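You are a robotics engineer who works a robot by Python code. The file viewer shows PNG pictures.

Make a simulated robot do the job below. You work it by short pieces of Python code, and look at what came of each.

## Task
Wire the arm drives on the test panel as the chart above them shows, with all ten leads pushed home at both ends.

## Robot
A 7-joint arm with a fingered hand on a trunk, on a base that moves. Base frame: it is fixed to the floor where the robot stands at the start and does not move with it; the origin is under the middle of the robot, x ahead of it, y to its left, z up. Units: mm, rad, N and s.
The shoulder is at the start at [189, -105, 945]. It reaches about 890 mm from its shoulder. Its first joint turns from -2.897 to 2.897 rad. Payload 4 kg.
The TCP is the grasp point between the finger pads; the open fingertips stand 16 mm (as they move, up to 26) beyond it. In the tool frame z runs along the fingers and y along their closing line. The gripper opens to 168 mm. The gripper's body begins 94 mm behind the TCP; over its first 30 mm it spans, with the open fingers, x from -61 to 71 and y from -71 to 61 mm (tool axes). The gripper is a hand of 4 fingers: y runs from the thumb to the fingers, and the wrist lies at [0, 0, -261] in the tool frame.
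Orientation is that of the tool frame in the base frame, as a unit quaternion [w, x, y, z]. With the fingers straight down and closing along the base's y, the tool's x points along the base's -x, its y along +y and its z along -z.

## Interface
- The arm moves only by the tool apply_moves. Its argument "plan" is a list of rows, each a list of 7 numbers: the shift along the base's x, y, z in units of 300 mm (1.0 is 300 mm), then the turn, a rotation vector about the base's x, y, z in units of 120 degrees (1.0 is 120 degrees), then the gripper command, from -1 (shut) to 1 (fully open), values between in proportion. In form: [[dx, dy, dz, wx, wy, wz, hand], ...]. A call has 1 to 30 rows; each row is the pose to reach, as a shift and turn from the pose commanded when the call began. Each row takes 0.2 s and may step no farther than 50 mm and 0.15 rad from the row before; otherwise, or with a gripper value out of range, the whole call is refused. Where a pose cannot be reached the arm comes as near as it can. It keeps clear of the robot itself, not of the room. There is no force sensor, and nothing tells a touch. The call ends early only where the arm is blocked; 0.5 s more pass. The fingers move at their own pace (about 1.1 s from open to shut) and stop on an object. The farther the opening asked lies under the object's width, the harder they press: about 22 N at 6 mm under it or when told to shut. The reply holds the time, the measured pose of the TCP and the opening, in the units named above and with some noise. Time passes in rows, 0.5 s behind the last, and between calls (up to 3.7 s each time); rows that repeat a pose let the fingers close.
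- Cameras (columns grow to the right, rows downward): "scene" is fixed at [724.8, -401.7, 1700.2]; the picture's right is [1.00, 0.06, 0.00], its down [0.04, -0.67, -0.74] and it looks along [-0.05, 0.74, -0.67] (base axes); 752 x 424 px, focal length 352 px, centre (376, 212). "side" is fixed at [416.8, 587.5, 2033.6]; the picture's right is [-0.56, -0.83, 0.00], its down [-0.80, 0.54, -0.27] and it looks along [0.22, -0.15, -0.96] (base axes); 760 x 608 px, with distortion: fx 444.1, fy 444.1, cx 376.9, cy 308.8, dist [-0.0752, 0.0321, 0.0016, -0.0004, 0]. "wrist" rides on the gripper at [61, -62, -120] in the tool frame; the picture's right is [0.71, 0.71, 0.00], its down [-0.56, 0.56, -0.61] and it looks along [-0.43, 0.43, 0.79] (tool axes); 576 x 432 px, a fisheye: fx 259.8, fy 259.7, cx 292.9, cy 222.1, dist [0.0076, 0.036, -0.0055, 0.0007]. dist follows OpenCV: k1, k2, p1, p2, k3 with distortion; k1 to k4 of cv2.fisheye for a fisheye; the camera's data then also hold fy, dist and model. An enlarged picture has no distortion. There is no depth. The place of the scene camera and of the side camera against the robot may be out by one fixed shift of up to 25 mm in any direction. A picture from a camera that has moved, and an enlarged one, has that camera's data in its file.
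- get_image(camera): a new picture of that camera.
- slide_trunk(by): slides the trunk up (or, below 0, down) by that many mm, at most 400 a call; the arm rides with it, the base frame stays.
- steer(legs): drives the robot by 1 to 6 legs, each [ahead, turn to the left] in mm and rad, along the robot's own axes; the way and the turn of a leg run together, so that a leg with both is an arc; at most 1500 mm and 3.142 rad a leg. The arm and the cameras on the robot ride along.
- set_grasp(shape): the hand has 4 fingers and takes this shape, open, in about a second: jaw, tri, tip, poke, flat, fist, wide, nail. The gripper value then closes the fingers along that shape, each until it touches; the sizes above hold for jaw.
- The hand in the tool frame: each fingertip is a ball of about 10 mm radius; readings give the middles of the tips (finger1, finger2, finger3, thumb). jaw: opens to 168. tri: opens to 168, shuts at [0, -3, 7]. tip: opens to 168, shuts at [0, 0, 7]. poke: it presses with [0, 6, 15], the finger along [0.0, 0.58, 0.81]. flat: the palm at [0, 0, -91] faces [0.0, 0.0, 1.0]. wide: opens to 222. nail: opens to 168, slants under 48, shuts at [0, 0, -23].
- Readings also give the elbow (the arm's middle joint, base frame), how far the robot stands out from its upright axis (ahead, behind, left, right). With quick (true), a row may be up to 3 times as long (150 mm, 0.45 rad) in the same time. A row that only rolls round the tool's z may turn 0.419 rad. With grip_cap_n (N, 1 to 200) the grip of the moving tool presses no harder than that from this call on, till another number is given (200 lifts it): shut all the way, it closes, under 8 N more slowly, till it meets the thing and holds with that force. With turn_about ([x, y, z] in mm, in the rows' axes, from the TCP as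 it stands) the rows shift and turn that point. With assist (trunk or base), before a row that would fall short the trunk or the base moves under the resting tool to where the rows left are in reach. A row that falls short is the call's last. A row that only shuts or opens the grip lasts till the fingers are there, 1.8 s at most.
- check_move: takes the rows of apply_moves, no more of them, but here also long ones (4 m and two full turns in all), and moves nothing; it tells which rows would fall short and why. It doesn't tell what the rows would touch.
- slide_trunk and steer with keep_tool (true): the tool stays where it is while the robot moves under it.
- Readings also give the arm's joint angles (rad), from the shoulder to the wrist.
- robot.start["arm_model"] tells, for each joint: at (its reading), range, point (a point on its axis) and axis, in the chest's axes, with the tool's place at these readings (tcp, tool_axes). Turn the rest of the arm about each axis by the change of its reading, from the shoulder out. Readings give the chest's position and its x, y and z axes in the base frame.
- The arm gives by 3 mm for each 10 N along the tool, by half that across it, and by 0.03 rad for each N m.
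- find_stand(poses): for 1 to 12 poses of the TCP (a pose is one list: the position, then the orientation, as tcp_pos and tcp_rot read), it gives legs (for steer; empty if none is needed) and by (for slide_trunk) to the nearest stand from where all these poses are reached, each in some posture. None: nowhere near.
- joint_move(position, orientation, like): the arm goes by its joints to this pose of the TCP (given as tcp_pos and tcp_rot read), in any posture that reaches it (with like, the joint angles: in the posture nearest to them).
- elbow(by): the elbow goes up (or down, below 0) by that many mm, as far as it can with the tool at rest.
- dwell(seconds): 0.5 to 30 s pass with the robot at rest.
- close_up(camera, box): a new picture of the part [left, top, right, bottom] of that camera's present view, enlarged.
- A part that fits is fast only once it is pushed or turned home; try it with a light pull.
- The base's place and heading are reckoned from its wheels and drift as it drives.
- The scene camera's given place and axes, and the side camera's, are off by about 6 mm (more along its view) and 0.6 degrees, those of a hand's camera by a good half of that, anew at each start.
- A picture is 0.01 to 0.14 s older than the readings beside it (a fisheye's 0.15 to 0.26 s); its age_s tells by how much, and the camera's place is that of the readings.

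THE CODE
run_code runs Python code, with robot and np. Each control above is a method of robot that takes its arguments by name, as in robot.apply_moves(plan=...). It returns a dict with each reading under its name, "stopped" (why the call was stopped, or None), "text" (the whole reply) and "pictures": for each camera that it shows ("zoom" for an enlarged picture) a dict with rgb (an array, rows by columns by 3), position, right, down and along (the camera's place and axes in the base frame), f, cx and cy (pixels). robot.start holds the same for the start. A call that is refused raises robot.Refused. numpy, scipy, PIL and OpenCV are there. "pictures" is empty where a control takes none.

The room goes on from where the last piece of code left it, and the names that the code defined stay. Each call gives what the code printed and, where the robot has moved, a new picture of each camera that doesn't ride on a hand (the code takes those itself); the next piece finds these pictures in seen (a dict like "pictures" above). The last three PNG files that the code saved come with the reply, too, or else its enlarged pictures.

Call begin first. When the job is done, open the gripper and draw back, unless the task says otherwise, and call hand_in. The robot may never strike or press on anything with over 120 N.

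Request:
begin()

```text
The code runs in /workdir/runs/start0.
time: 0.0
tcp_pos: [500.8, -72.9, 987.7]
tcp_rot: [-0.001, 0.0, 1.0, 0.0]
opening: 168.1
shape: jaw
fingertips: [[93.0, 0.1, 6.1], [0.2, 93.7, 6.7], [-93.3, 0.3, 7.2], [-0.1, -92.6, 6.7]]
joint angles: [0.682, -0.784, -0.033, 1.866, 0.0, 1.309, -1.47]
elbow: [216.6, -103.7, 1288.3]
trunk travel left (down, up): [-509.0, 81.0]
robot x, y, heading: [-2.1, 0.6, 0.005]
stands out: [605.0, 255.0, 267.0, 267.0]
chest position: [0.3, -0.0, 1024.6]
chest axes: [[1.0, 0.0, 0.0], [0.0, 1.0, 0.0], [0.0, 0.0, 1.0]]
at 0 s; pictures: scene, side
```

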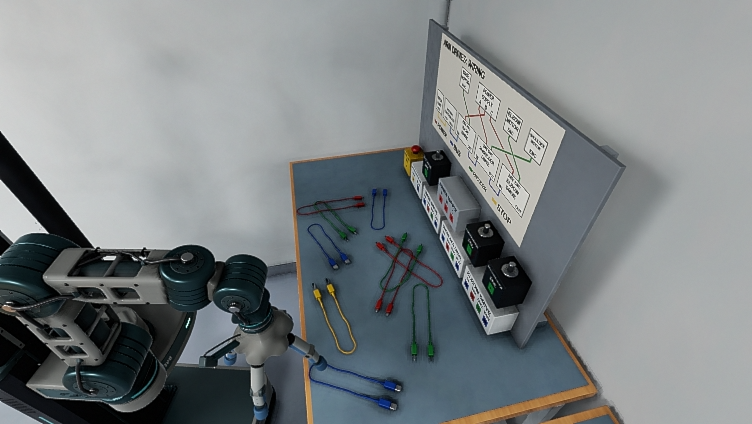

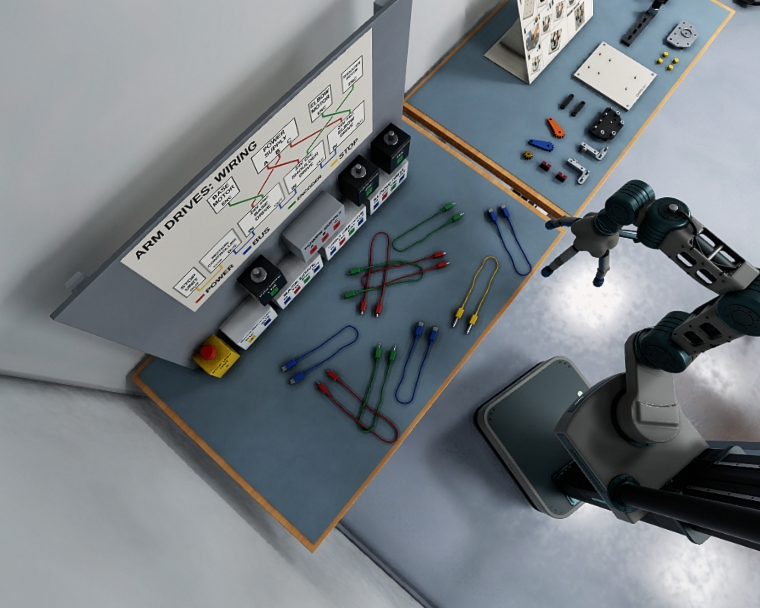

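```python
import time, json
from PIL import Image
for k,v in robot.start.items():
    if k not in('pictures','text'): print(k, v)
for c,p in robot.start['pictures'].items():
    print(c,{k:v for k,v in p.items() if k!='rgb'})
r=robot.close_up(camera='side',box=[110,20,400,320]); Image.fromarray(r['pictures']['zoom']['rgb']).save('a.png'); print(r['text'], r['pictures']['zoom']['rgb'].shape)
r=robot.close_up(camera='scene',box=[420,20,580,260]); Image.fromarray(r['pictures']['zoom']['rgb']).save('b.png')
r=robot.get_image(camera='wrist'); Image.fromarray(r['pictures']['wrist']['rgb']).save('c.png'); print(r['text'])
print({k:v for k,v in r['pictures']['wrist'].items() if k!='rgb'})
```

```text
stopped None
time 0.0
tcp_pos [500.8, -72.9, 987.7]
tcp_rot [-0.001, 0.0, 1.0, 0.0]
opening 168.1
shape jaw
fingertips [[93.0, 0.1, 6.1], [0.2, 93.7, 6.7], [-93.3, 0.3, 7.2], [-0.1, -92.6, 6.7]]
joint angles [0.682, -0.784, -0.033, 1.866, 0.0, 1.309, -1.47]
elbow [216.6, -103.7, 1288.3]
trunk travel left (down, up) [-509.0, 81.0]
robot x, y, heading [-2.1, 0.6, 0.005]
stands out [605.0, 255.0, 267.0, 267.0]
chest position [0.3, -0.0, 1024.6]
chest axes [[1.0, 0.0, 0.0], [0.0, 1.0, 0.0], [0.0, 0.0, 1.0]]
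arm_model {'at': [0.68155, -0.7833, -0.03334, 1.86523, -0.00017, 1.30952, -1.46887], 'range': [[-2.86234, 2.86234], [-2.35619, 2.35619], [-1.46608, 2.05949], [0.03491, 2.56563], [-1.46608, 1.46608], [-2.00713, 2.00713], [-3.00197, 3.00197]], 'point': [[60.0, 0.0, -159.7], [188.9, -104.6, -79.7], [188.9, -104.6, 0.1], [216.0, -101.8, 263.4], [428.5, -80.1, 243.5], [500.5, -72.8, 224.2], [500.5, -72.8, 154.2]], 'axis': [[0.0, 0.0, -1.0], [0.0, 0.0, -1.0], [-0.1016, 0.9948, 0.0], [-0.1016, 0.9948, 0.0], [-0.2569, -0.0262, -0.9661], [-0.1017, 0.9948, 0.0001], [0.0, 0.0001, -1.0]], 'slides': [False, False, False, False, False, False, False], 'tcp': [500.5, -72.8, -36.6], 'tool_axes': [[-1.0, 0.0, 0.0], [0.0, 1.0, 0.0001], [0.0, 0.0001, -1.0]]}
scene {'position': array([ 724.8, -401.7, 1700.2]), 'right': array([0.9981, 0.0611, 0.    ]), 'down': array([ 0.0409, -0.6678, -0.7432]), 'along': array([-0.0454,  0.7418, -0.6691]), 'f': 351.8, 'cx': 376.0, 'cy': 212.0, 'age_s': 0.063}
wrist {'position': array([ 440.7, -133.5, 1108.9]), 'right': array([-7.075e-01,  7.067e-01,  3.000e-04]), 'down': array([0.5577, 0.558 , 0.6143]), 'along': array([ 0.434 ,  0.4349, -0.789 ]), 'f': 259.8, 'cx': 292.9, 'cy': 222.1, 'fy': 259.7, 'dist': array([ 0.0076,  0.036 , -0.0055,  0.0007]), 'model': 'fisheye', 'age_s': 0.249}
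side {'position': array([ 416.8,  587.5, 2033.6]), 'right': array([-0.5598, -0.8286,  0.    ]), 'down': array([-0.7979,  0.539 , -0.2699]), 'along': array([ 0.2237, -0.1511, -0.9629]), 'f': 444.1, 'cx': 376.9, 'cy': 308.8, 'fy': 444.1, 'dist': array([-0.0752,  0.0321,  0.0016, -0.0004,  0.    ]), 'model': 'radial', 'age_s': 0.09}
1.94 times; it has an f, cx and cy of its own (607, 760, 3)
taken
{'position': array([ 440.7, -133.5, 1108.9]), 'right': array([-7.075e-01,  7.067e-01,  3.000e-04]), 'down': array([0.5577, 0.558 , 0.6143]), 'along': array([ 0.434 ,  0.4349, -0.789 ]), 'f': 259.8, 'cx': 292.9, 'cy': 222.1, 'fy': 259.7, 'dist': array([ 0.0076,  0.036 , -0.0055,  0.0007]), 'model': 'fisheye', 'age_s': 0.249}
at 0 s; pictures: a.png, b.png, c.png
```

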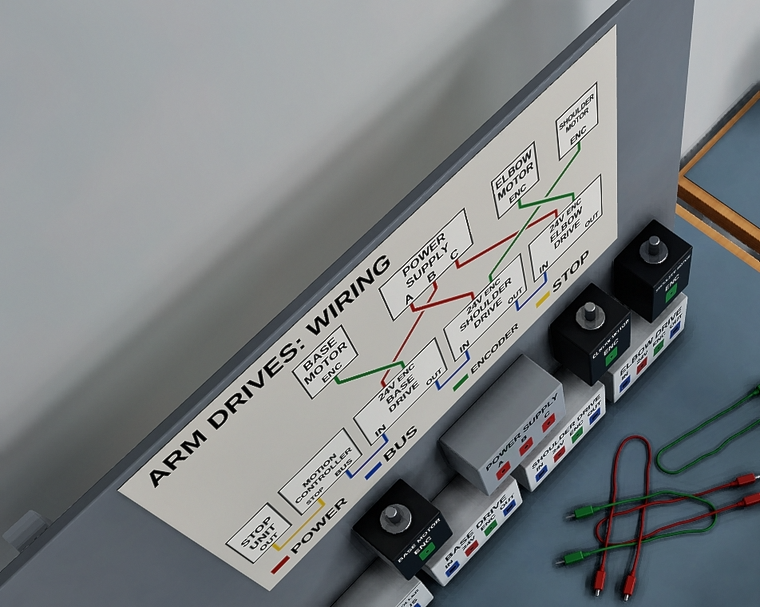

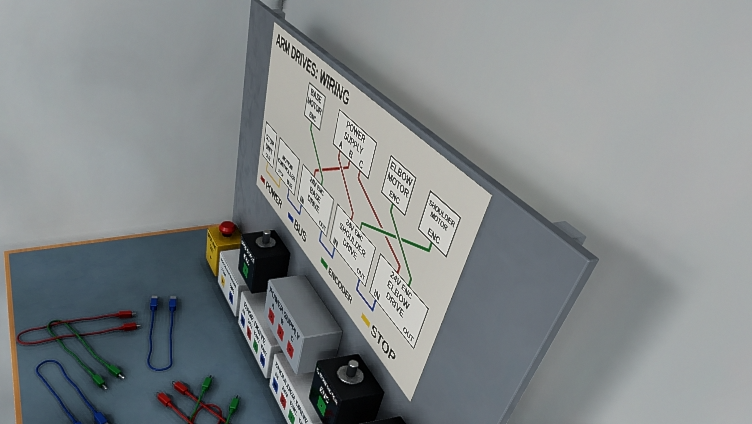

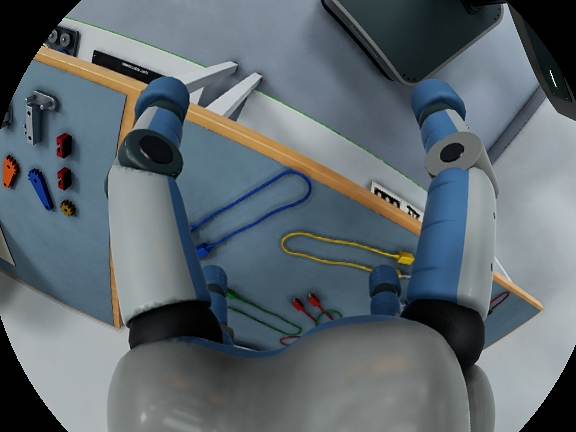

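```python
def zoom(cam,box,name=None):
    r=robot.close_up(camera=cam,box=[int(b) for b in box]); p=r['pictures']['zoom']
    if name: Image.fromarray(p['rgb']).save(name)
    return p
z1=zoom('side',[240,50,390,210],'a.png')
z2=zoom('side',[160,160,320,320],'b.png')
z3=zoom('side',[180,270,320,390],'c.png')
```

```text
at 0 s; pictures: a.png, b.png, c.png
```

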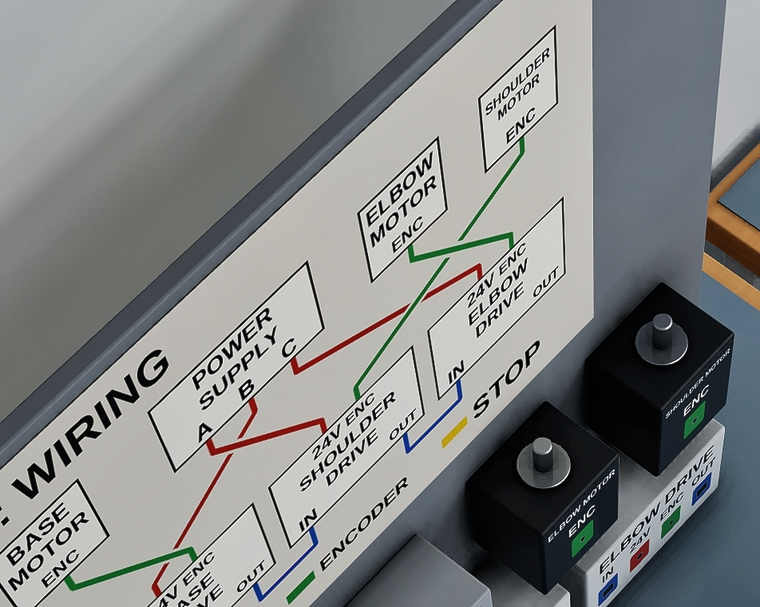

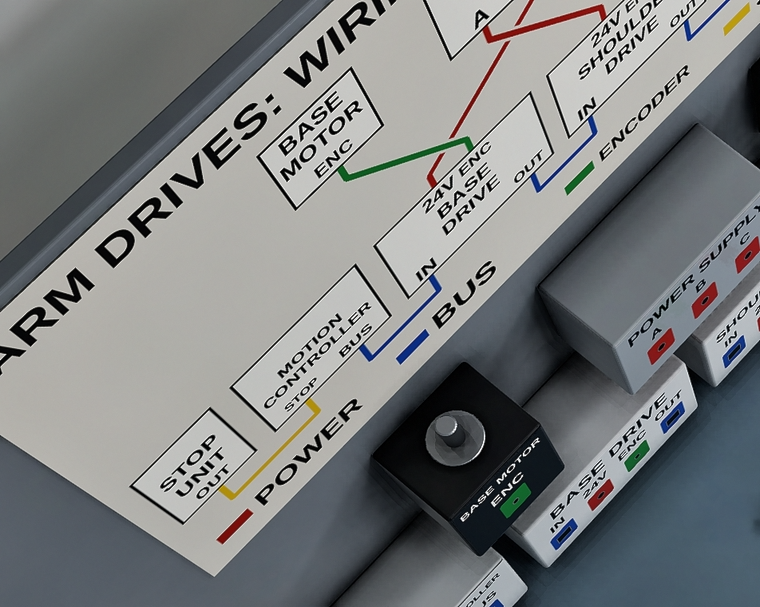

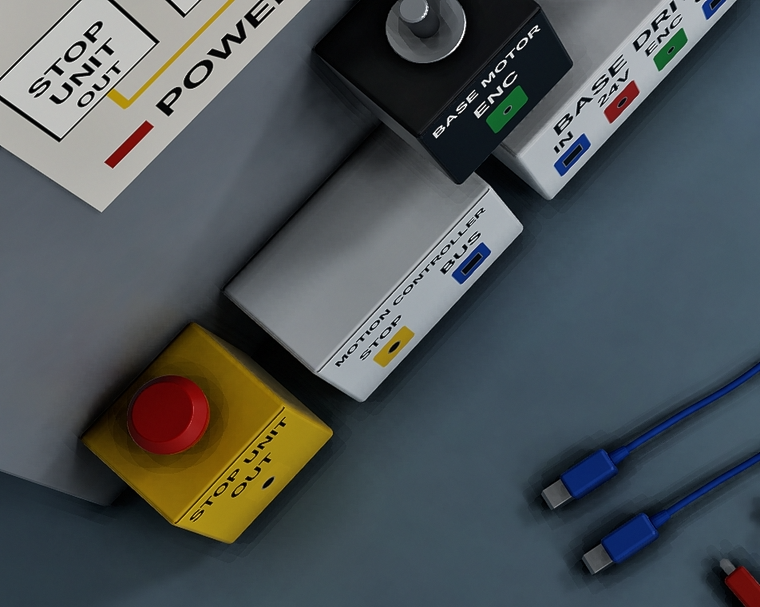

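```python
z4=zoom('side',[280,140,420,280],'a.png')
z5=zoom('side',[330,180,550,350],'b.png')
z6=zoom('side',[270,300,470,460],'c.png')
```

```text
at 0 s; pictures: a.png, b.png, c.png
```

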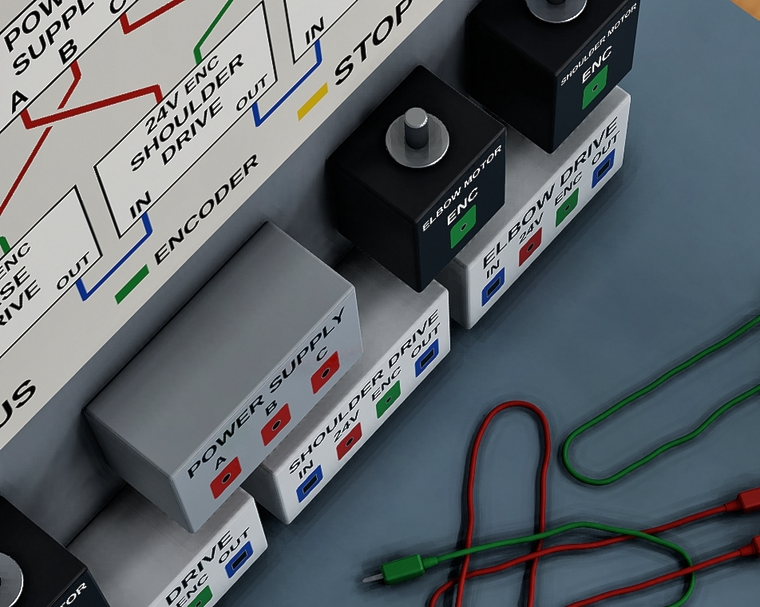

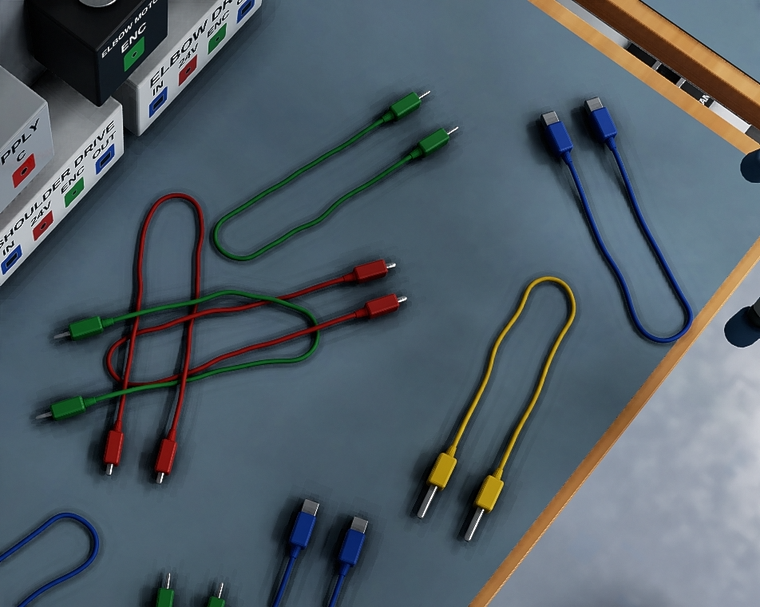

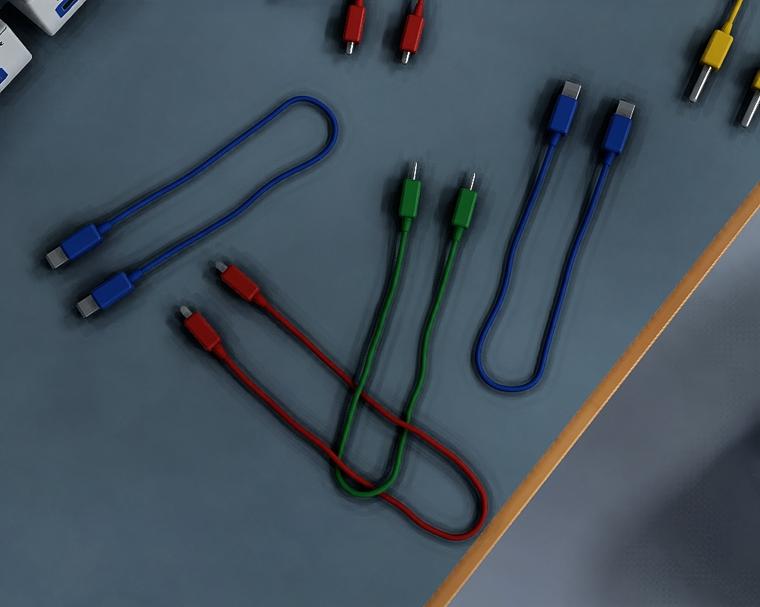

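```python
import cv2
from scipy.spatial.transform import Rotation as Rot
np.set_printoptions(precision=2,suppress=True,linewidth=150)
def camR(p): 
    M=np.array([p['right'],p['down'],p['along']],float)
    u,s,vt=np.linalg.svd(M); return u@vt
def ray_c(p,uv):
    uv=np.array(uv,float); fx=p['f']; fy=p.get('fy',fx) or fx
    K=np.array([[fx,0,p['cx']],[0,fy,p['cy']],[0,0,1]])
    m=p.get('model')
    if m=='fisheye':
        x=(uv[0]-p['cx'])/fx; y=(uv[1]-p['cy'])/fy; rd=np.hypot(x,y); k=p['dist']; th=rd
        for _ in range(20): th=rd/(1+k[0]*th**2+k[1]*th**4+k[2]*th**6+k[3]*th**8)
        d=np.array([x/max(rd,1e-9)*np.sin(th),y/max(rd,1e-9)*np.sin(th),np.cos(th)])
    elif m=='radial':
        q=cv2.undistortPoints(uv.reshape(1,1,2),K,np.array(p['dist'],float)).ravel(); d=np.array([q[0],q[1],1])
    else: d=np.array([(uv[0]-p['cx'])/fx,(uv[1]-p['cy'])/fy,1])
    return d/np.linalg.norm(d)
def ray(p,uv): return np.array(p['position'],float), camR(p).T@ray_c(p,uv)
def proj(p,X):
    c=camR(p)@(np.array(X,float)-p['position']); fx=p['f']; fy=p.get('fy',fx) or fx; m=p.get('model')
    if m=='fisheye':
        r=np.hypot(c[0],c[1]); th=np.arctan2(r,c[2]); k=p['dist']; rd=th*(1+k[0]*th**2+k[1]*th**4+k[2]*th**6+k[3]*th**8)
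        return np.array([p['cx']+fx*rd*c[0]/max(r,1e-9),p['cy']+fy*rd*c[1]/max(r,1e-9)])
    x,y=c[0]/c[2],c[1]/c[2]
    if m=='radial':
        k1,k2,p1,p2,k3=p['dist']; r2=x*x+y*y; g=1+k1*r2+k2*r2**2+k3*r2**3
        x,y=x*g+2*p1*x*y+p2*(r2+2*x*x), y*g+p1*(r2+2*y*y)+2*p2*x*y
    return np.array([p['cx']+fx*x,p['cy']+fy*y])
def tri(obs):
    A=np.zeros((3,3));b=np.zeros(3);rs=[ray(p,uv) for p,uv in obs]
    for o,d in rs:
        M=np.eye(3)-np.outer(d,d);A+=M;b+=M@o
    X=np.linalg.solve(A,b)
    return X,[round(float(np.linalg.norm(np.cross(X-o,d))),2) for o,d in rs]
def onz(p,uv,z):
    o,d=ray(p,uv); return o+d*(z-o[2])/d[2]
SC=robot.start['pictures']['scene']; SD=robot.start['pictures']['side']
print({k:v for k,v in z4.items() if k!='rgb'})
print('table corner',tri([(SC,(290,162)),(SD,(312,553))]))
print('estop',tri([(SC,(416,149)),(SD,(207,352))]))
print('shoulder motor shaft',tri([(SC,(511,265)),(SD,(392,135))]))
print('base motor shaft',tri([(SC,(438,153)),(SD,(258,272))]))
print('yel plug',tri([(SC,(317,293)),(SD,(459,313))]))
print('blue plug',tri([(SC,(386,404)),(SD,(492,214))]))
z7=zoom('scene',[420,190,550,350],'a.png')
z8=zoom('scene',[380,130,500,240],'b.png')
```

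```text
{'position': array([ 416.8,  587.5, 2033.6]), 'right': array([-0.56, -0.83,  0.  ]), 'down': array([-0.8 ,  0.54, -0.27]), 'along': array([ 0.22, -0.15, -0.96]), 'f': 1889.1, 'cx': 496.2, 'cy': 729.2, 'age_s': 0.09}
table corner (array([262.91, 886.87, 816.86]), [0.95, 0.95])
estop (array([813.76, 832.29, 939.89]), [2.9, 2.9])
shoulder motor shaft (array([1006.44,  141.3 , 1062.69]), [0.95, 0.95])
base motor shaft (array([ 871.53,  615.25, 1060.57]), [1.47, 1.47])
yel plug (array([535.4 , 205.7 , 828.37]), [23.03, 23.03])
blue plug (array([743.27, -78.03, 796.25]), [14.73, 14.73])
at 0 s; pictures: a.png, b.png
```

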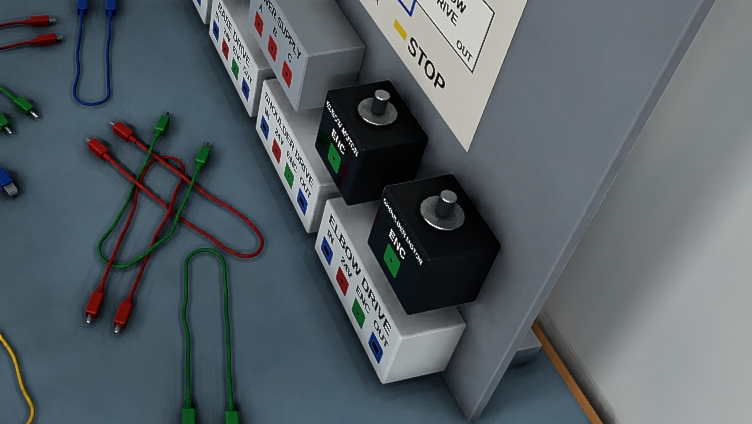

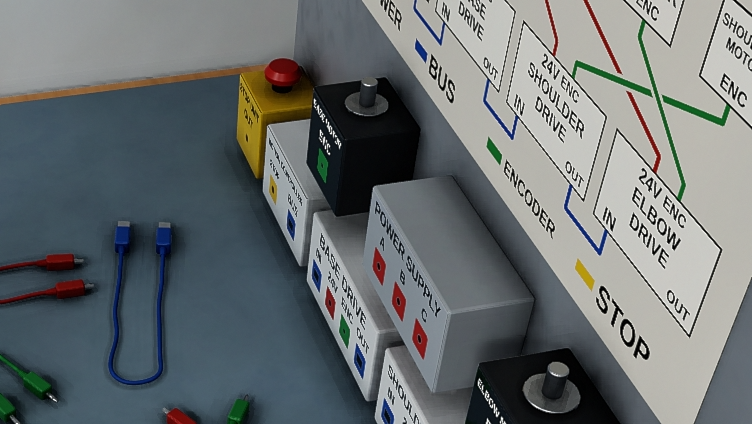

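```python
S0={}
S0['stop']=tri([(z3,(268,483)),(z8,(247,138))])
S0['mc_stop']=tri([(z3,(394,346)),(z8,(273,189))])
S0['mc_bus']=tri([(z3,(471,262)),(z8,(291,223))])
S0['b_in']=tri([(z2,(564,534)),(z8,(317,277))])
S0['b_24']=tri([(z2,(600,495)),(z8,(330,304))])
S0['b_enc']=tri([(z2,(637,455)),(z8,(345,332))])
S0['b_out']=tri([(z2,(672,416)),(z8,(360,361))])
S0['s_in']=tri([(z4,(309,484)),(z7,(265,127))])
S0['s_24']=tri([(z4,(348,441)),(z7,(277,150))])
S0['s_enc']=tri([(z4,(388,399)),(z7,(289,175))])
S0['s_out']=tri([(z4,(427,357)),(z7,(302,202))])
S0['e_in']=tri([(z4,(492,287)),(z7,(327,251))])
S0['e_24']=tri([(z4,(530,246)),(z7,(342,281))])
S0['e_enc']=tri([(z4,(567,206)),(z7,(358,313))])
S0['e_out']=tri([(z4,(603,167)),(z7,(375,348))])
S0['bm']=tri([(z2,(516,500)),(z8,(322,164))])
S0['A']=tri([(z4,(226,478)),(z8,(379,267))])
S0['B']=tri([(z4,(276,425)),(z8,(399,302))])
S0['C']=tri([(z4,(325,372)),(z8,(420,339))])
S0['em']=tri([(z4,(463,227)),(z7,(335,158))])
S0['sm']=tri([(z4,(595,87)),(z7,(391,260))])
for k,v in S0.items(): print(k,v)
P=np.array([v[0] for v in S0.values()]); c=P.mean(0); u,s,vt=np.linalg.svd(P-c); print(vt, s)
print('yel',tri([(z5,(441,470)),(SC,(331,288))]), tri([(z5,(489,493)),(SC,(317,293))]))
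print('blue',tri([(z5,(556,137)),(SC,(392,385))]), tri([(z5,(601,122)),(SC,(386,404))]))
print('blue3',tri([(z6,(81,241)),(z8,(164,238))]), tri([(z6,(112,290)),(z8,(123,238))]))
print('blue3',tri([(z6,(81,241)),(z8,(123,238))]), tri([(z6,(112,290)),(z8,(164,238))]))
for uv in [(312,553),(131,375),(562,228),(403,106)]: print(onz(SD,uv,815))
```

```text
stop (array([779.12, 821.79, 863.54]), [1.92, 1.92])
mc_stop (array([805.58, 729.54, 864.94]), [2.08, 2.08])
mc_bus (array([822.21, 671.62, 866.66]), [1.98, 1.98])
b_in (array([845.17, 594.87, 862.42]), [1.96, 1.96])
b_24 (array([855.98, 556.8 , 862.35]), [2.27, 2.27])
b_enc (array([867.29, 517.34, 863.62]), [2.01, 2.01])
b_out (array([878.49, 478.99, 864.57]), [2.23, 2.23])
s_in (array([897.35, 412.24, 864.45]), [1.58, 1.58])
s_24 (array([908.65, 373.93, 865.04]), [1.62, 1.62])
s_enc (array([919.26, 334.88, 865.1 ]), [1.72, 1.72])
s_out (array([930.53, 295.67, 864.38]), [2.0, 2.0])
e_in (array([950.3 , 229.18, 863.41]), [1.8, 1.8])
e_24 (array([960.93, 190.18, 864.78]), [1.94, 1.94])
e_enc (array([971.79, 151.52, 865.44]), [2.07, 2.07])
e_out (array([983.09, 112.8 , 864.55]), [2.37, 2.37])
bm (array([838.91, 608.52, 984.26]), [1.89, 1.89])
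A (array([879.82, 469.  , 981.77]), [1.86, 1.86])
B (array([892.35, 425.71, 981.96]), [1.73, 1.73])
C (array([904.9 , 382.28, 982.6 ]), [1.89, 1.89])
em (array([941.19, 257.37, 982.35]), [1.17, 1.17])
sm (array([976.15, 132.25, 983.38]), [1.79, 1.79])
[[ 0.28 -0.96  0.03]
 [-0.02  0.03  1.  ]
 [ 0.96  0.28  0.01]] [937.97 243.16   1.6 ]
yel (array([554.8 , 214.39, 834.14]), [1.54, 1.54]) (array([516.98, 193.75, 835.04]), [1.68, 1.68])
blue (array([742.16, -52.07, 831.45]), [0.5, 0.5]) (array([730.59, -94.56, 830.79]), [1.58, 1.58])
blue3 (array([695.87, 680.57, 834.06]), [1.91, 1.91]) (array([653.8 , 680.53, 831.94]), [1.76, 1.76])
blue3 (array([673.33, 674.12, 846.08]), [21.8, 21.8]) (array([675.98, 685.55, 822.61]), [18.57, 18.57])
[263.58 887.62 815.  ]
[ 925.65 1072.18  815.  ]
[ 596.14 -215.8   815.  ]
[1233.    -68.97  815.  ]
at 0 s; pictures: none, as the robot has not moved
```

```python
def hold(g,n=2,**kw):
    return robot.apply_moves(plan=[[0,0,0,0,0,0,g]]*n,**kw)
def tile(ims,cols,name,scale=1.0):
    h=max(i.shape[0] for i in ims);w=max(i.shape[1] for i in ims);rows=(len(ims)+cols-1)//cols
    T=np.zeros((rows*h,cols*w,3),np.uint8)
    for k,i in enumerate(ims): T[k//cols*h:k//cols*h+i.shape[0],k%cols*w:k%cols*w+i.shape[1]]=i
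    if scale!=1: T=cv2.resize(T,None,fx=scale,fy=scale,interpolation=cv2.INTER_AREA)
    Image.fromarray(T).save(name)
ims=[];ims2=[];ims3=[]
for sh in ['tip','nail','tri']:
    r=robot.set_grasp(shape=sh); print(sh,r['opening'],r['fingertips'])
    r=hold(-0.75,6); print(sh,r['opening'],r['fingertips'], r['pictures'].keys())
    ims.append(robot.get_image(camera='wrist')['pictures']['wrist']['rgb'])
    ims2.append(zoom('scene',[170,290,370,424])['rgb'])
    ims3.append(zoom('side',[520,170,660,310])['rgb'])
print(r['text'])
tile(ims,2,'a.png');tile(ims2,2,'b.png');tile(ims3,2,'c.png')
```

```text
tip 168.1 [[120.9, 0.3, -9.3], [0.2, 93.7, 6.7], [-119.9, 0.0, -8.2], [-0.1, -92.6, 6.7]]
tip 20.7 [[124.3, -0.4, -13.2], [0.1, 19.3, 7.4], [-124.2, -0.7, -13.2], [-0.2, -19.1, 7.2]] dict_keys([])
nail 167.4 [[124.3, -0.4, -13.2], [0.3, 90.1, 7.6], [-124.2, -0.7, -13.2], [-0.4, -92.0, 7.4]]
nail 20.3 [[124.3, -0.4, -13.2], [-0.4, 20.0, -23.0], [-124.2, -0.7, -13.2], [-0.8, -19.9, -22.7]] dict_keys([])
tri 165.3 [[94.8, 0.6, 6.3], [-0.2, 88.4, 7.8], [-94.4, 0.8, 5.3], [-0.3, -89.9, 7.3]]
tri 21.9 [[20.3, 0.2, 5.4], [-0.6, 20.8, 5.6], [-19.7, 0.2, 5.7], [0.6, -19.8, 6.6]] dict_keys([])
time: 13.4
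tcp_pos: [500.8, -72.9, 987.7]
tcp_rot: [-0.001, 0.0, 1.0, 0.0]
opening: 21.9
shape: tri
fingertips: [[20.3, 0.2, 5.4], [-0.6, 20.8, 5.6], [-19.7, 0.2, 5.7], [0.6, -19.8, 6.6]]
joint angles: [0.681, -0.784, -0.033, 1.866, 0.0, 1.309, -1.47]
elbow: [216.6, -103.7, 1288.3]
joints allow a turn about the tool's z of: [4.887, -1.571]
trunk travel left (down, up): [-509.0, 81.0]
robot x, y, heading: [-2.1, 0.6, 0.005]
stands out: [571.0, 255.0, 267.0, 267.0]
chest position: [0.3, -0.0, 1024.6]
chest axes: [[1.0, 0.0, 0.0], [0.0, 1.0, 0.0], [0.0, 0.0, 1.0]]
at 13 s; pictures: scene, side, a.png, b.png, c.png
```

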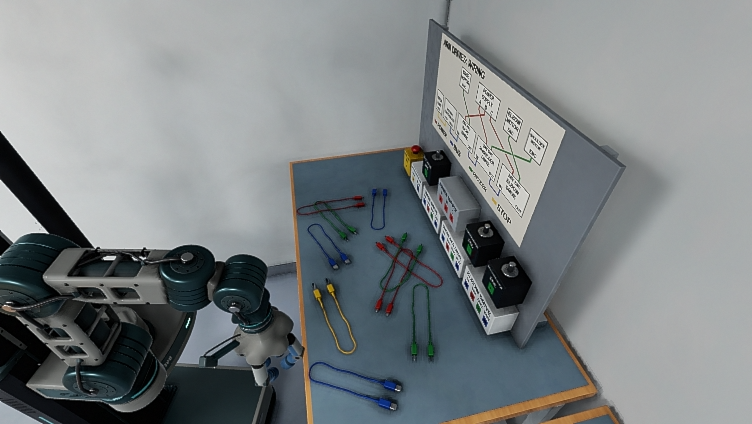

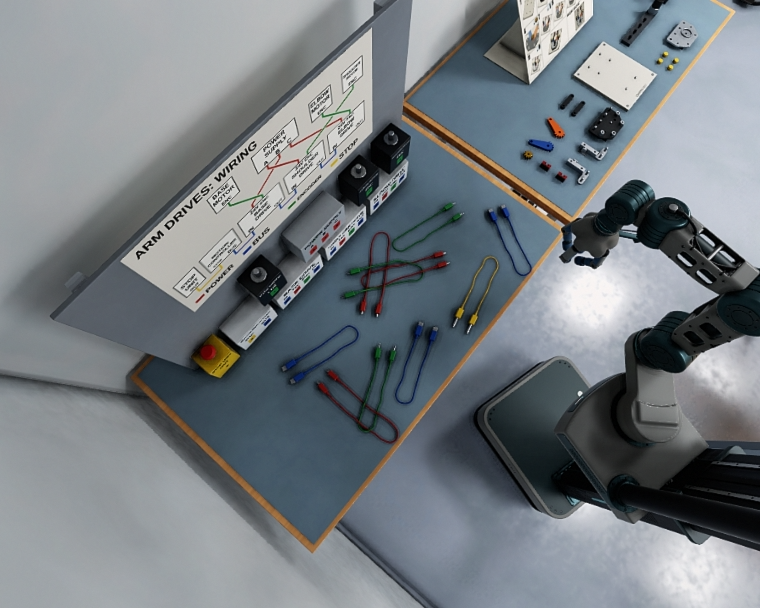

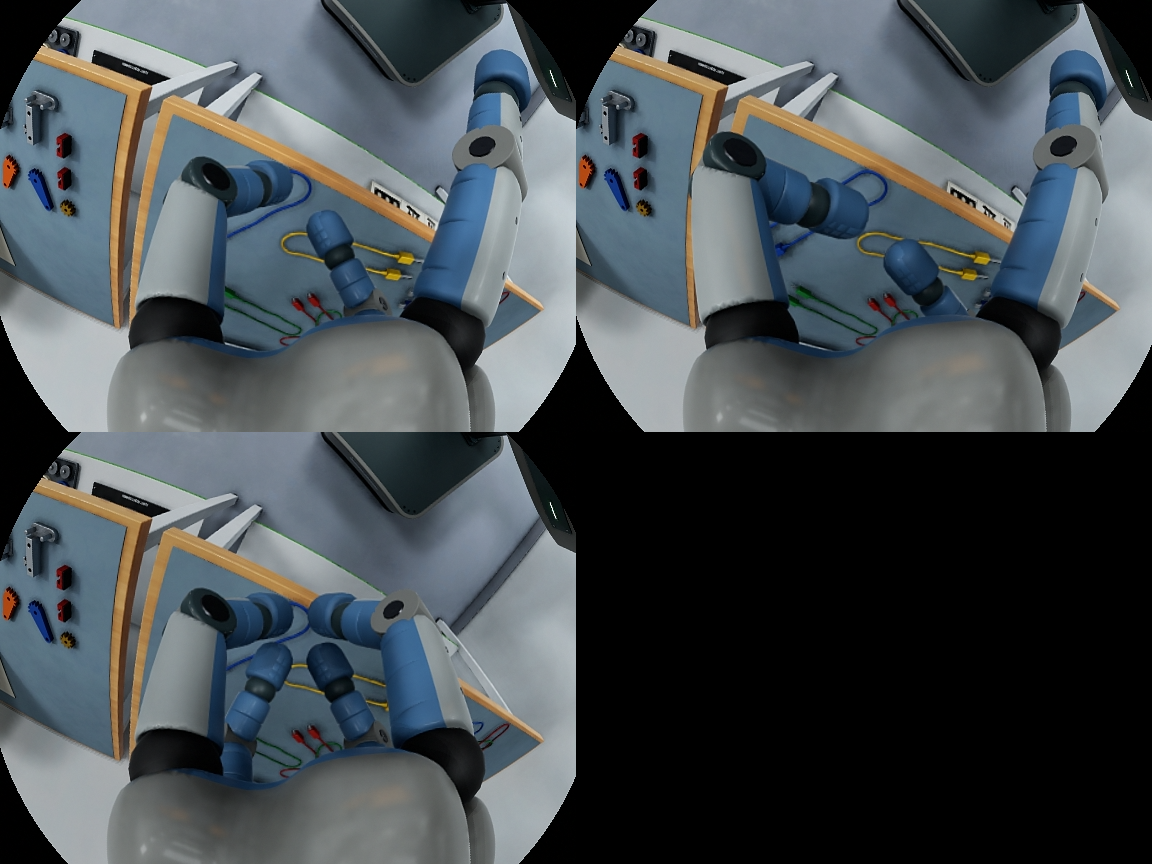

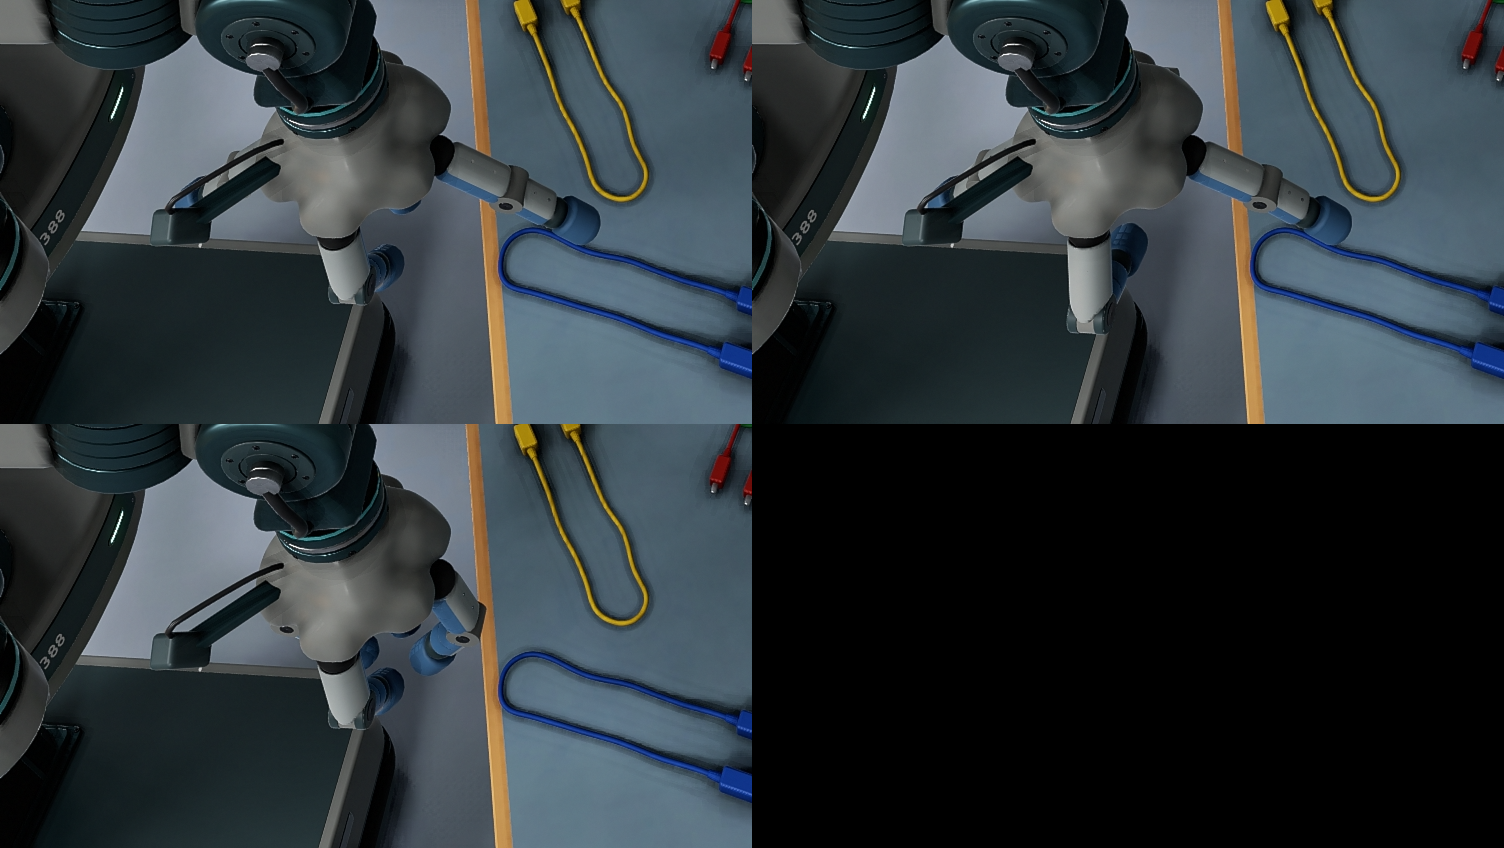

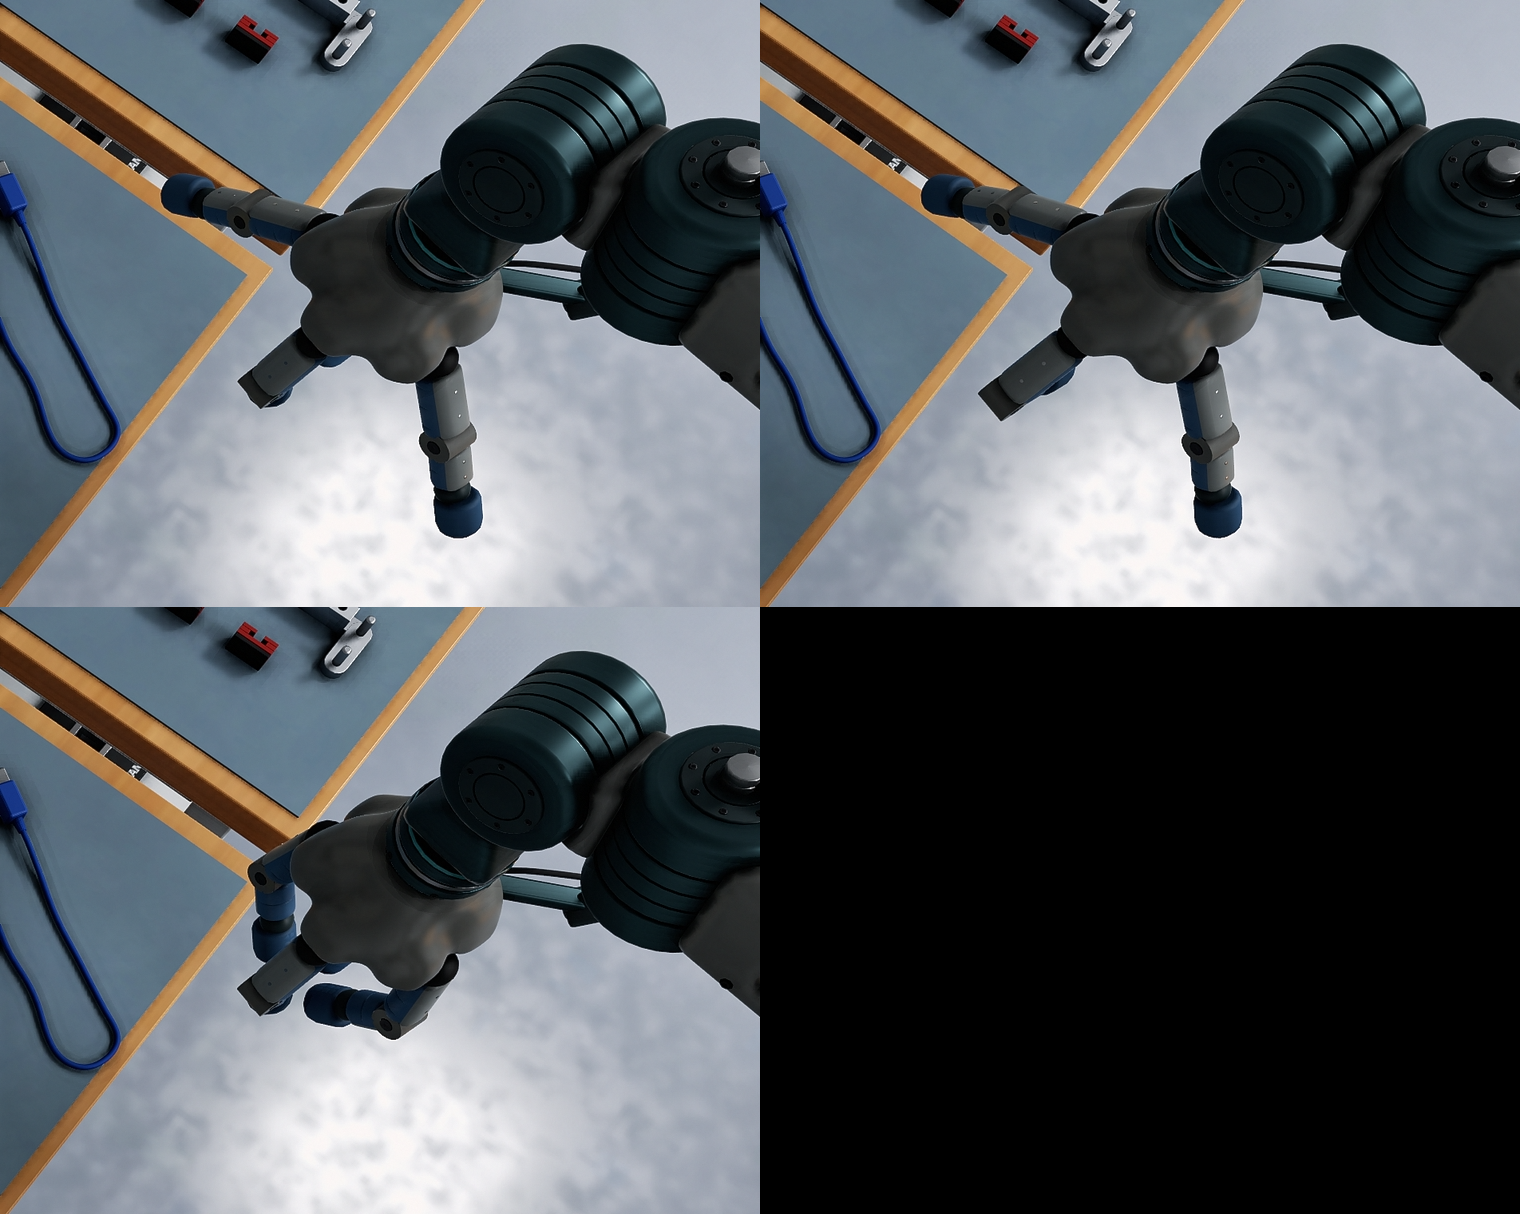

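```python
ims=[];ims2=[]
for sh in ['poke','fist','flat','wide','jaw']:
    r=robot.set_grasp(shape=sh); print(sh,r['opening'],r['fingertips'])
    if sh in('poke','fist','flat'):
        ims.append(robot.get_image(camera='wrist')['pictures']['wrist']['rgb'])
    for g in ([0,-1] if sh!='jaw' else [0,-0.5,-0.6,-0.7,-0.8,-0.9,-1]):
        r=hold(g,2); print('  ',g,r['opening'],r['fingertips'],r['time'])
    ims.append(robot.get_image(camera='wrist')['pictures']['wrist']['rgb'])
tile(ims,3,'a.png',0.8)
```

```text
poke 0.0 [[18.9, -0.3, -22.4], [0.1, 20.5, -22.7], [-18.6, -0.3, -21.9], [0.1, 3.5, 4.6]]
   0 0.0 [[21.5, 0.1, -25.6], [0.4, 21.0, -25.8], [-21.2, 0.6, -25.7], [-0.7, 0.1, 5.6]] 20.4
   -1 0.0 [[21.5, 0.1, -25.6], [0.4, 21.0, -25.8], [-21.2, 0.6, -25.7], [-0.7, 0.1, 5.6]] 21.1
fist 0.0 [[6.0, 0.3, 7.5], [0.5, 16.5, 12.0], [-5.6, 1.2, 6.6], [0.1, 10.9, -4.8]]
   0 0.0 [[6.6, -0.6, 2.0], [-0.1, 16.0, 7.4], [-6.0, 0.1, 2.3], [0.5, 10.7, -8.6]] 28.4
   -1 0.0 [[6.6, -0.6, 2.0], [-0.6, 17.2, 8.2], [-6.0, 0.1, 2.3], [0.5, 10.7, -8.6]] 29.2
flat 160.5 [[23.1, -0.1, 16.1], [0.2, 31.8, 16.9], [-20.0, -0.5, 16.2], [-0.2, 21.6, -2.4]]
   0 160.5 [[24.7, -0.2, 17.3], [-0.4, 36.8, 18.1], [-25.3, -0.3, 16.7], [-0.2, 24.8, -4.8]] 35.5
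   -1 160.5 [[24.7, -0.2, 17.3], [-0.4, 36.8, 18.1], [-25.3, -0.3, 16.7], [-0.2, 24.8, -4.8]] 41.0
wide 221.2 [[117.2, 0.7, -7.1], [0.1, 118.5, -9.1], [-116.3, 0.2, -6.3], [-0.8, -114.2, -5.2]]
   0 109.4 [[63.9, 0.1, 6.5], [0.5, 63.6, 7.6], [-63.9, -0.4, 6.9], [0.6, -64.0, 7.3]] 44.4
   -1 0.2 [[9.6, -0.3, 7.3], [-0.4, 9.0, 6.7], [-9.1, 0.3, 8.1], [0.3, -9.0, 6.6]] 48.6
jaw 167.1 [[88.6, 0.5, 9.7], [-0.4, 83.6, 10.4], [-83.5, -0.3, 9.7], [0.1, -89.5, 9.2]]
   0 83.0 [[51.2, 0.1, 7.5], [0.0, 51.6, 6.8], [-51.3, 0.3, 7.4], [0.1, -52.0, 6.3]] 51.8
   -0.5 41.1 [[27.0, 0.5, 5.3], [-0.1, 27.4, 6.1], [-27.4, -0.4, 6.2], [-0.7, -28.9, 5.6]] 53.2
   -0.6 32.6 [[25.8, 0.4, 5.9], [0.5, 25.8, 7.2], [-26.3, 0.1, 7.0], [0.2, -26.0, 6.8]] 54.4
   -0.7 26.0 [[20.3, 0.4, 6.8], [-0.7, 21.5, 6.2], [-20.5, 0.2, 6.0], [-0.2, -22.2, 5.6]] 55.6
   -0.8 16.7 [[12.3, -0.1, 3.7], [0.1, 12.9, 4.2], [-12.3, -0.3, 4.4], [0.0, -13.6, 5.1]] 57.0
   -0.9 11.5 [[10.4, 0.3, 4.4], [0.3, 10.3, 4.3], [-10.0, -0.5, 4.1], [-0.9, -11.2, 4.4]] 58.2
   -1 0.1 [[9.1, 0.0, 7.0], [-0.5, 9.1, 6.8], [-9.1, 0.1, 6.5], [0.3, -8.6, 6.5]] 59.4
at 59 s; pictures: scene, side, a.png
```

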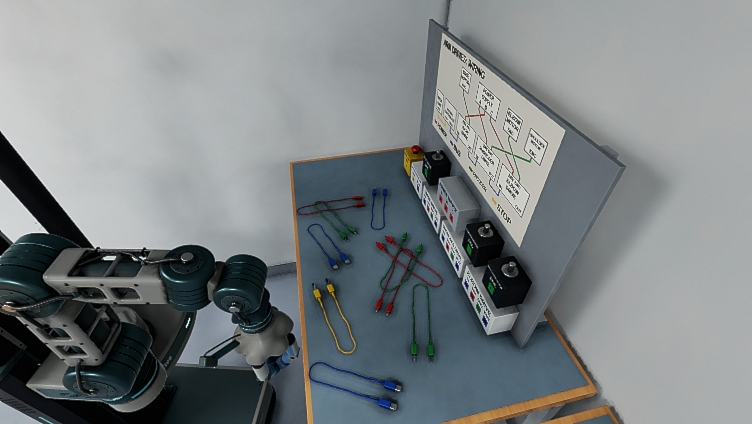

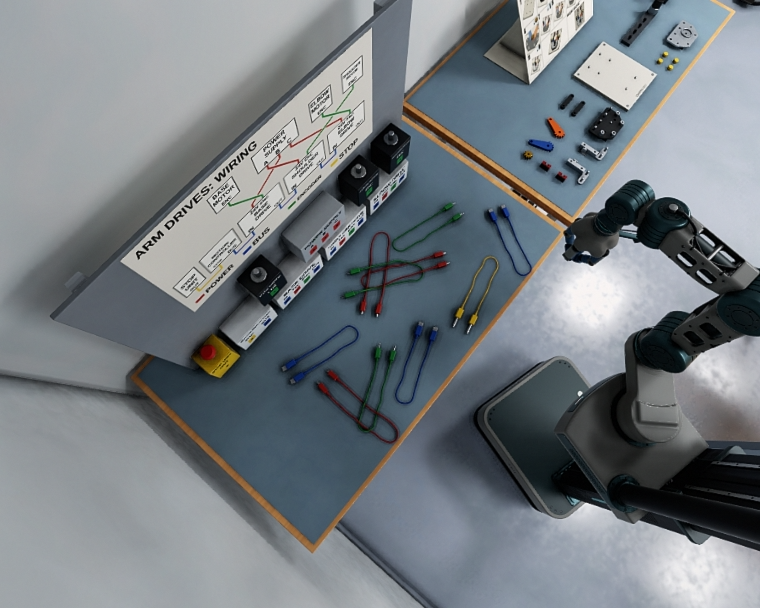

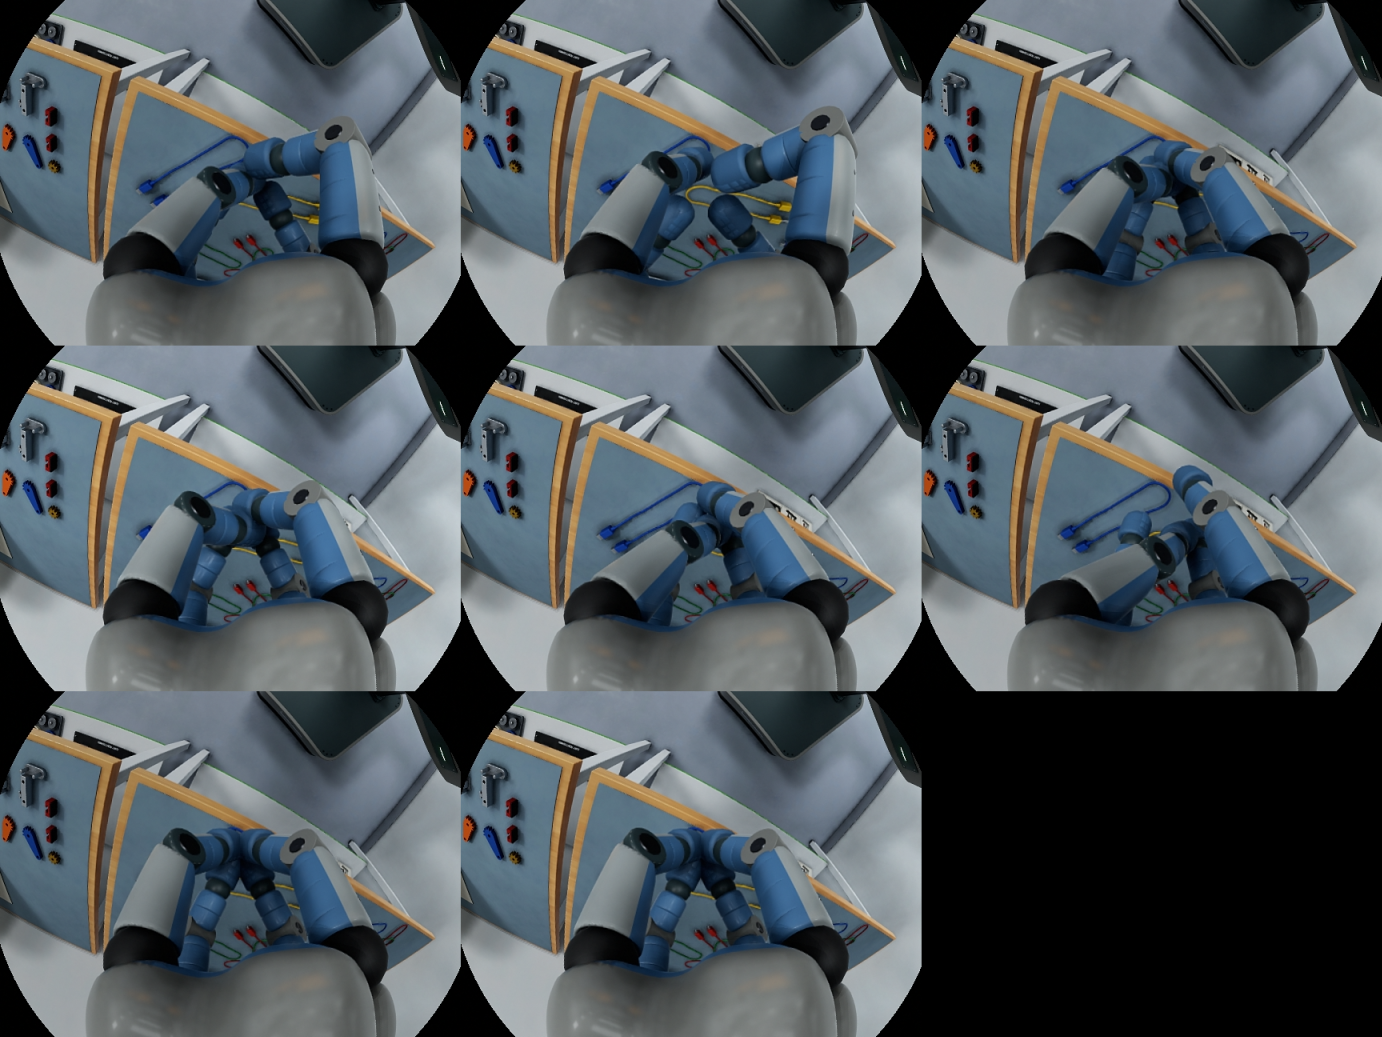

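```python
AM=robot.start['arm_model']
AT=np.array(AM['at']);PT=np.array(AM['point']);AX=np.array(AM['axis']);AX/=np.linalg.norm(AX,axis=1)[:,None];RG=np.array(AM['range'])
def q2R(q): return Rot.from_quat([q[1],q[2],q[3],q[0]]).as_matrix()
def R2q(R):
    q=Rot.from_matrix(R).as_quat(); return [float(q[3]),float(q[0]),float(q[1]),float(q[2])]
def rv(v): return Rot.from_rotvec(v).as_matrix()
R0=q2R(robot.start['tcp_rot']); W0=robot.start['pictures']['wrist']
CAMP=R0.T@(W0['position']-np.array(robot.start['tcp_pos'])); CAMR=camR(W0)@R0
print(CAMP); print(np.round(CAMR,4).tolist())
WT=dict(W0); WT.update(position=CAMP,right=CAMR[0],down=CAMR[1],along=CAMR[2])
for nm,uv in [('tri22',(398,176)),('open',(454,152)),('spread',(483,147)),('shut',((765-461)/0.8,(845-691)/0.8))]:
    o,d=ray(WT,uv); print(nm,o+d*(-10-o[1])/d[1])
for nm,uv in [('tri22',(213,175)),('open',(157,152)),('nail',(740-576,155))]:
    o,d=ray(WT,uv); print(nm,o+d*(10-o[0])/d[0])
o,d=ray(WT,(440,335)); print('mcp',o+d*(0-o[1])/d[1])
for uv in [(478,420),(560,357),(560,515)]: print('base',onz(SD,uv,200))
for uv in [(312,553),(131,375),(562,228),(403,106)]: print(onz(SD,uv,826))
r=robot.dwell(seconds=1);print(r['text'])
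r=hold(-0.6,2); print(r['opening'],r['fingertips'])
for i in range(3): r=robot.dwell(seconds=0.7);print(r['opening'],r['fingertips'])
r=hold(-0.7,2); print(r['opening'],r['fingertips'])
for i in range(3): r=robot.dwell(seconds=0.7);print(r['opening'],r['fingertips'])
zoom('side',[440,330,620,530],'a.png');
```

```text
[  60.34  -60.6  -121.08]
[[0.7075, 0.7067, 0.0011], [-0.5565, 0.5581, -0.6155], [-0.4356, 0.4349, 0.7881]]
tri22 [ 58.37 -10.   -48.86]
open [ 76.98 -10.   -56.58]
spread [ 83.87 -10.   -62.78]
shut [ 50.29 -10.   -50.25]
tri22 [ 10.   -51.33 -39.39]
open [ 10.   -71.68 -49.25]
nail [ 10.   -69.3  -48.18]
mcp [ 47.92   0.   -97.39]
base [228.34 222.32 200.  ]
base [ 236.35 -221.99  200.  ]
base [-241.82  175.44  200.  ]
[264.96 884.91 826.  ]
[ 921.06 1067.8   826.  ]
[ 594.52 -208.55  826.  ]
[1225.63  -63.05  826.  ]
time: 60.4
tcp_pos: [500.8, -72.9, 987.7]
tcp_rot: [-0.001, 0.0, 1.0, 0.0]
opening: 0.1
shape: jaw
fingertips: [[9.1, 0.0, 7.0], [-0.5, 9.1, 6.8], [-9.1, 0.1, 6.5], [0.3, -9.1, 6.7]]
joint angles: [0.681, -0.784, -0.033, 1.866, 0.0, 1.309, -1.47]
elbow: [216.6, -103.7, 1288.3]
trunk travel left (down, up): [-509.0, 81.0]
robot x, y, heading: [-2.1, 0.6, 0.005]
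stands out: [561.0, 255.0, 267.0, 267.0]
chest position: [0.3, -0.0, 1024.6]
chest axes: [[1.0, 0.0, 0.0], [0.0, 1.0, 0.0], [0.0, 0.0, 1.0]]
32.6 [[26.8, 0.1, 5.9], [0.5, 26.0, 6.8], [-26.2, 0.6, 6.7], [0.3, -25.6, 6.9]]
32.7 [[26.8, 0.1, 5.9], [0.5, 26.0, 6.8], [-26.2, 0.6, 6.7], [0.3, -25.6, 6.9]]
32.7 [[26.8, 0.1, 5.9], [0.5, 26.0, 6.8], [-26.2, 0.6, 6.7], [0.3, -25.6, 6.9]]
32.7 [[26.8, 0.1, 5.9], [0.5, 26.0, 6.8], [-26.2, 0.6, 6.7], [0.3, -25.6, 6.9]]
26.4 [[20.4, 0.5, 5.9], [0.3, 21.0, 6.3], [-21.3, 0.5, 6.1], [0.4, -22.4, 6.2]]
26.3 [[22.0, 1.0, 7.0], [0.2, 22.0, 6.9], [-21.4, 0.0, 6.5], [0.4, -22.4, 6.2]]
26.3 [[22.0, 1.0, 7.0], [0.2, 22.0, 6.9], [-21.4, 0.0, 6.5], [0.4, -22.4, 6.2]]
26.3 [[22.0, 1.0, 7.0], [0.2, 22.0, 6.9], [-21.4, 0.0, 6.5], [0.4, -22.4, 6.2]]
at 67 s; pictures: scene, side, a.png
```

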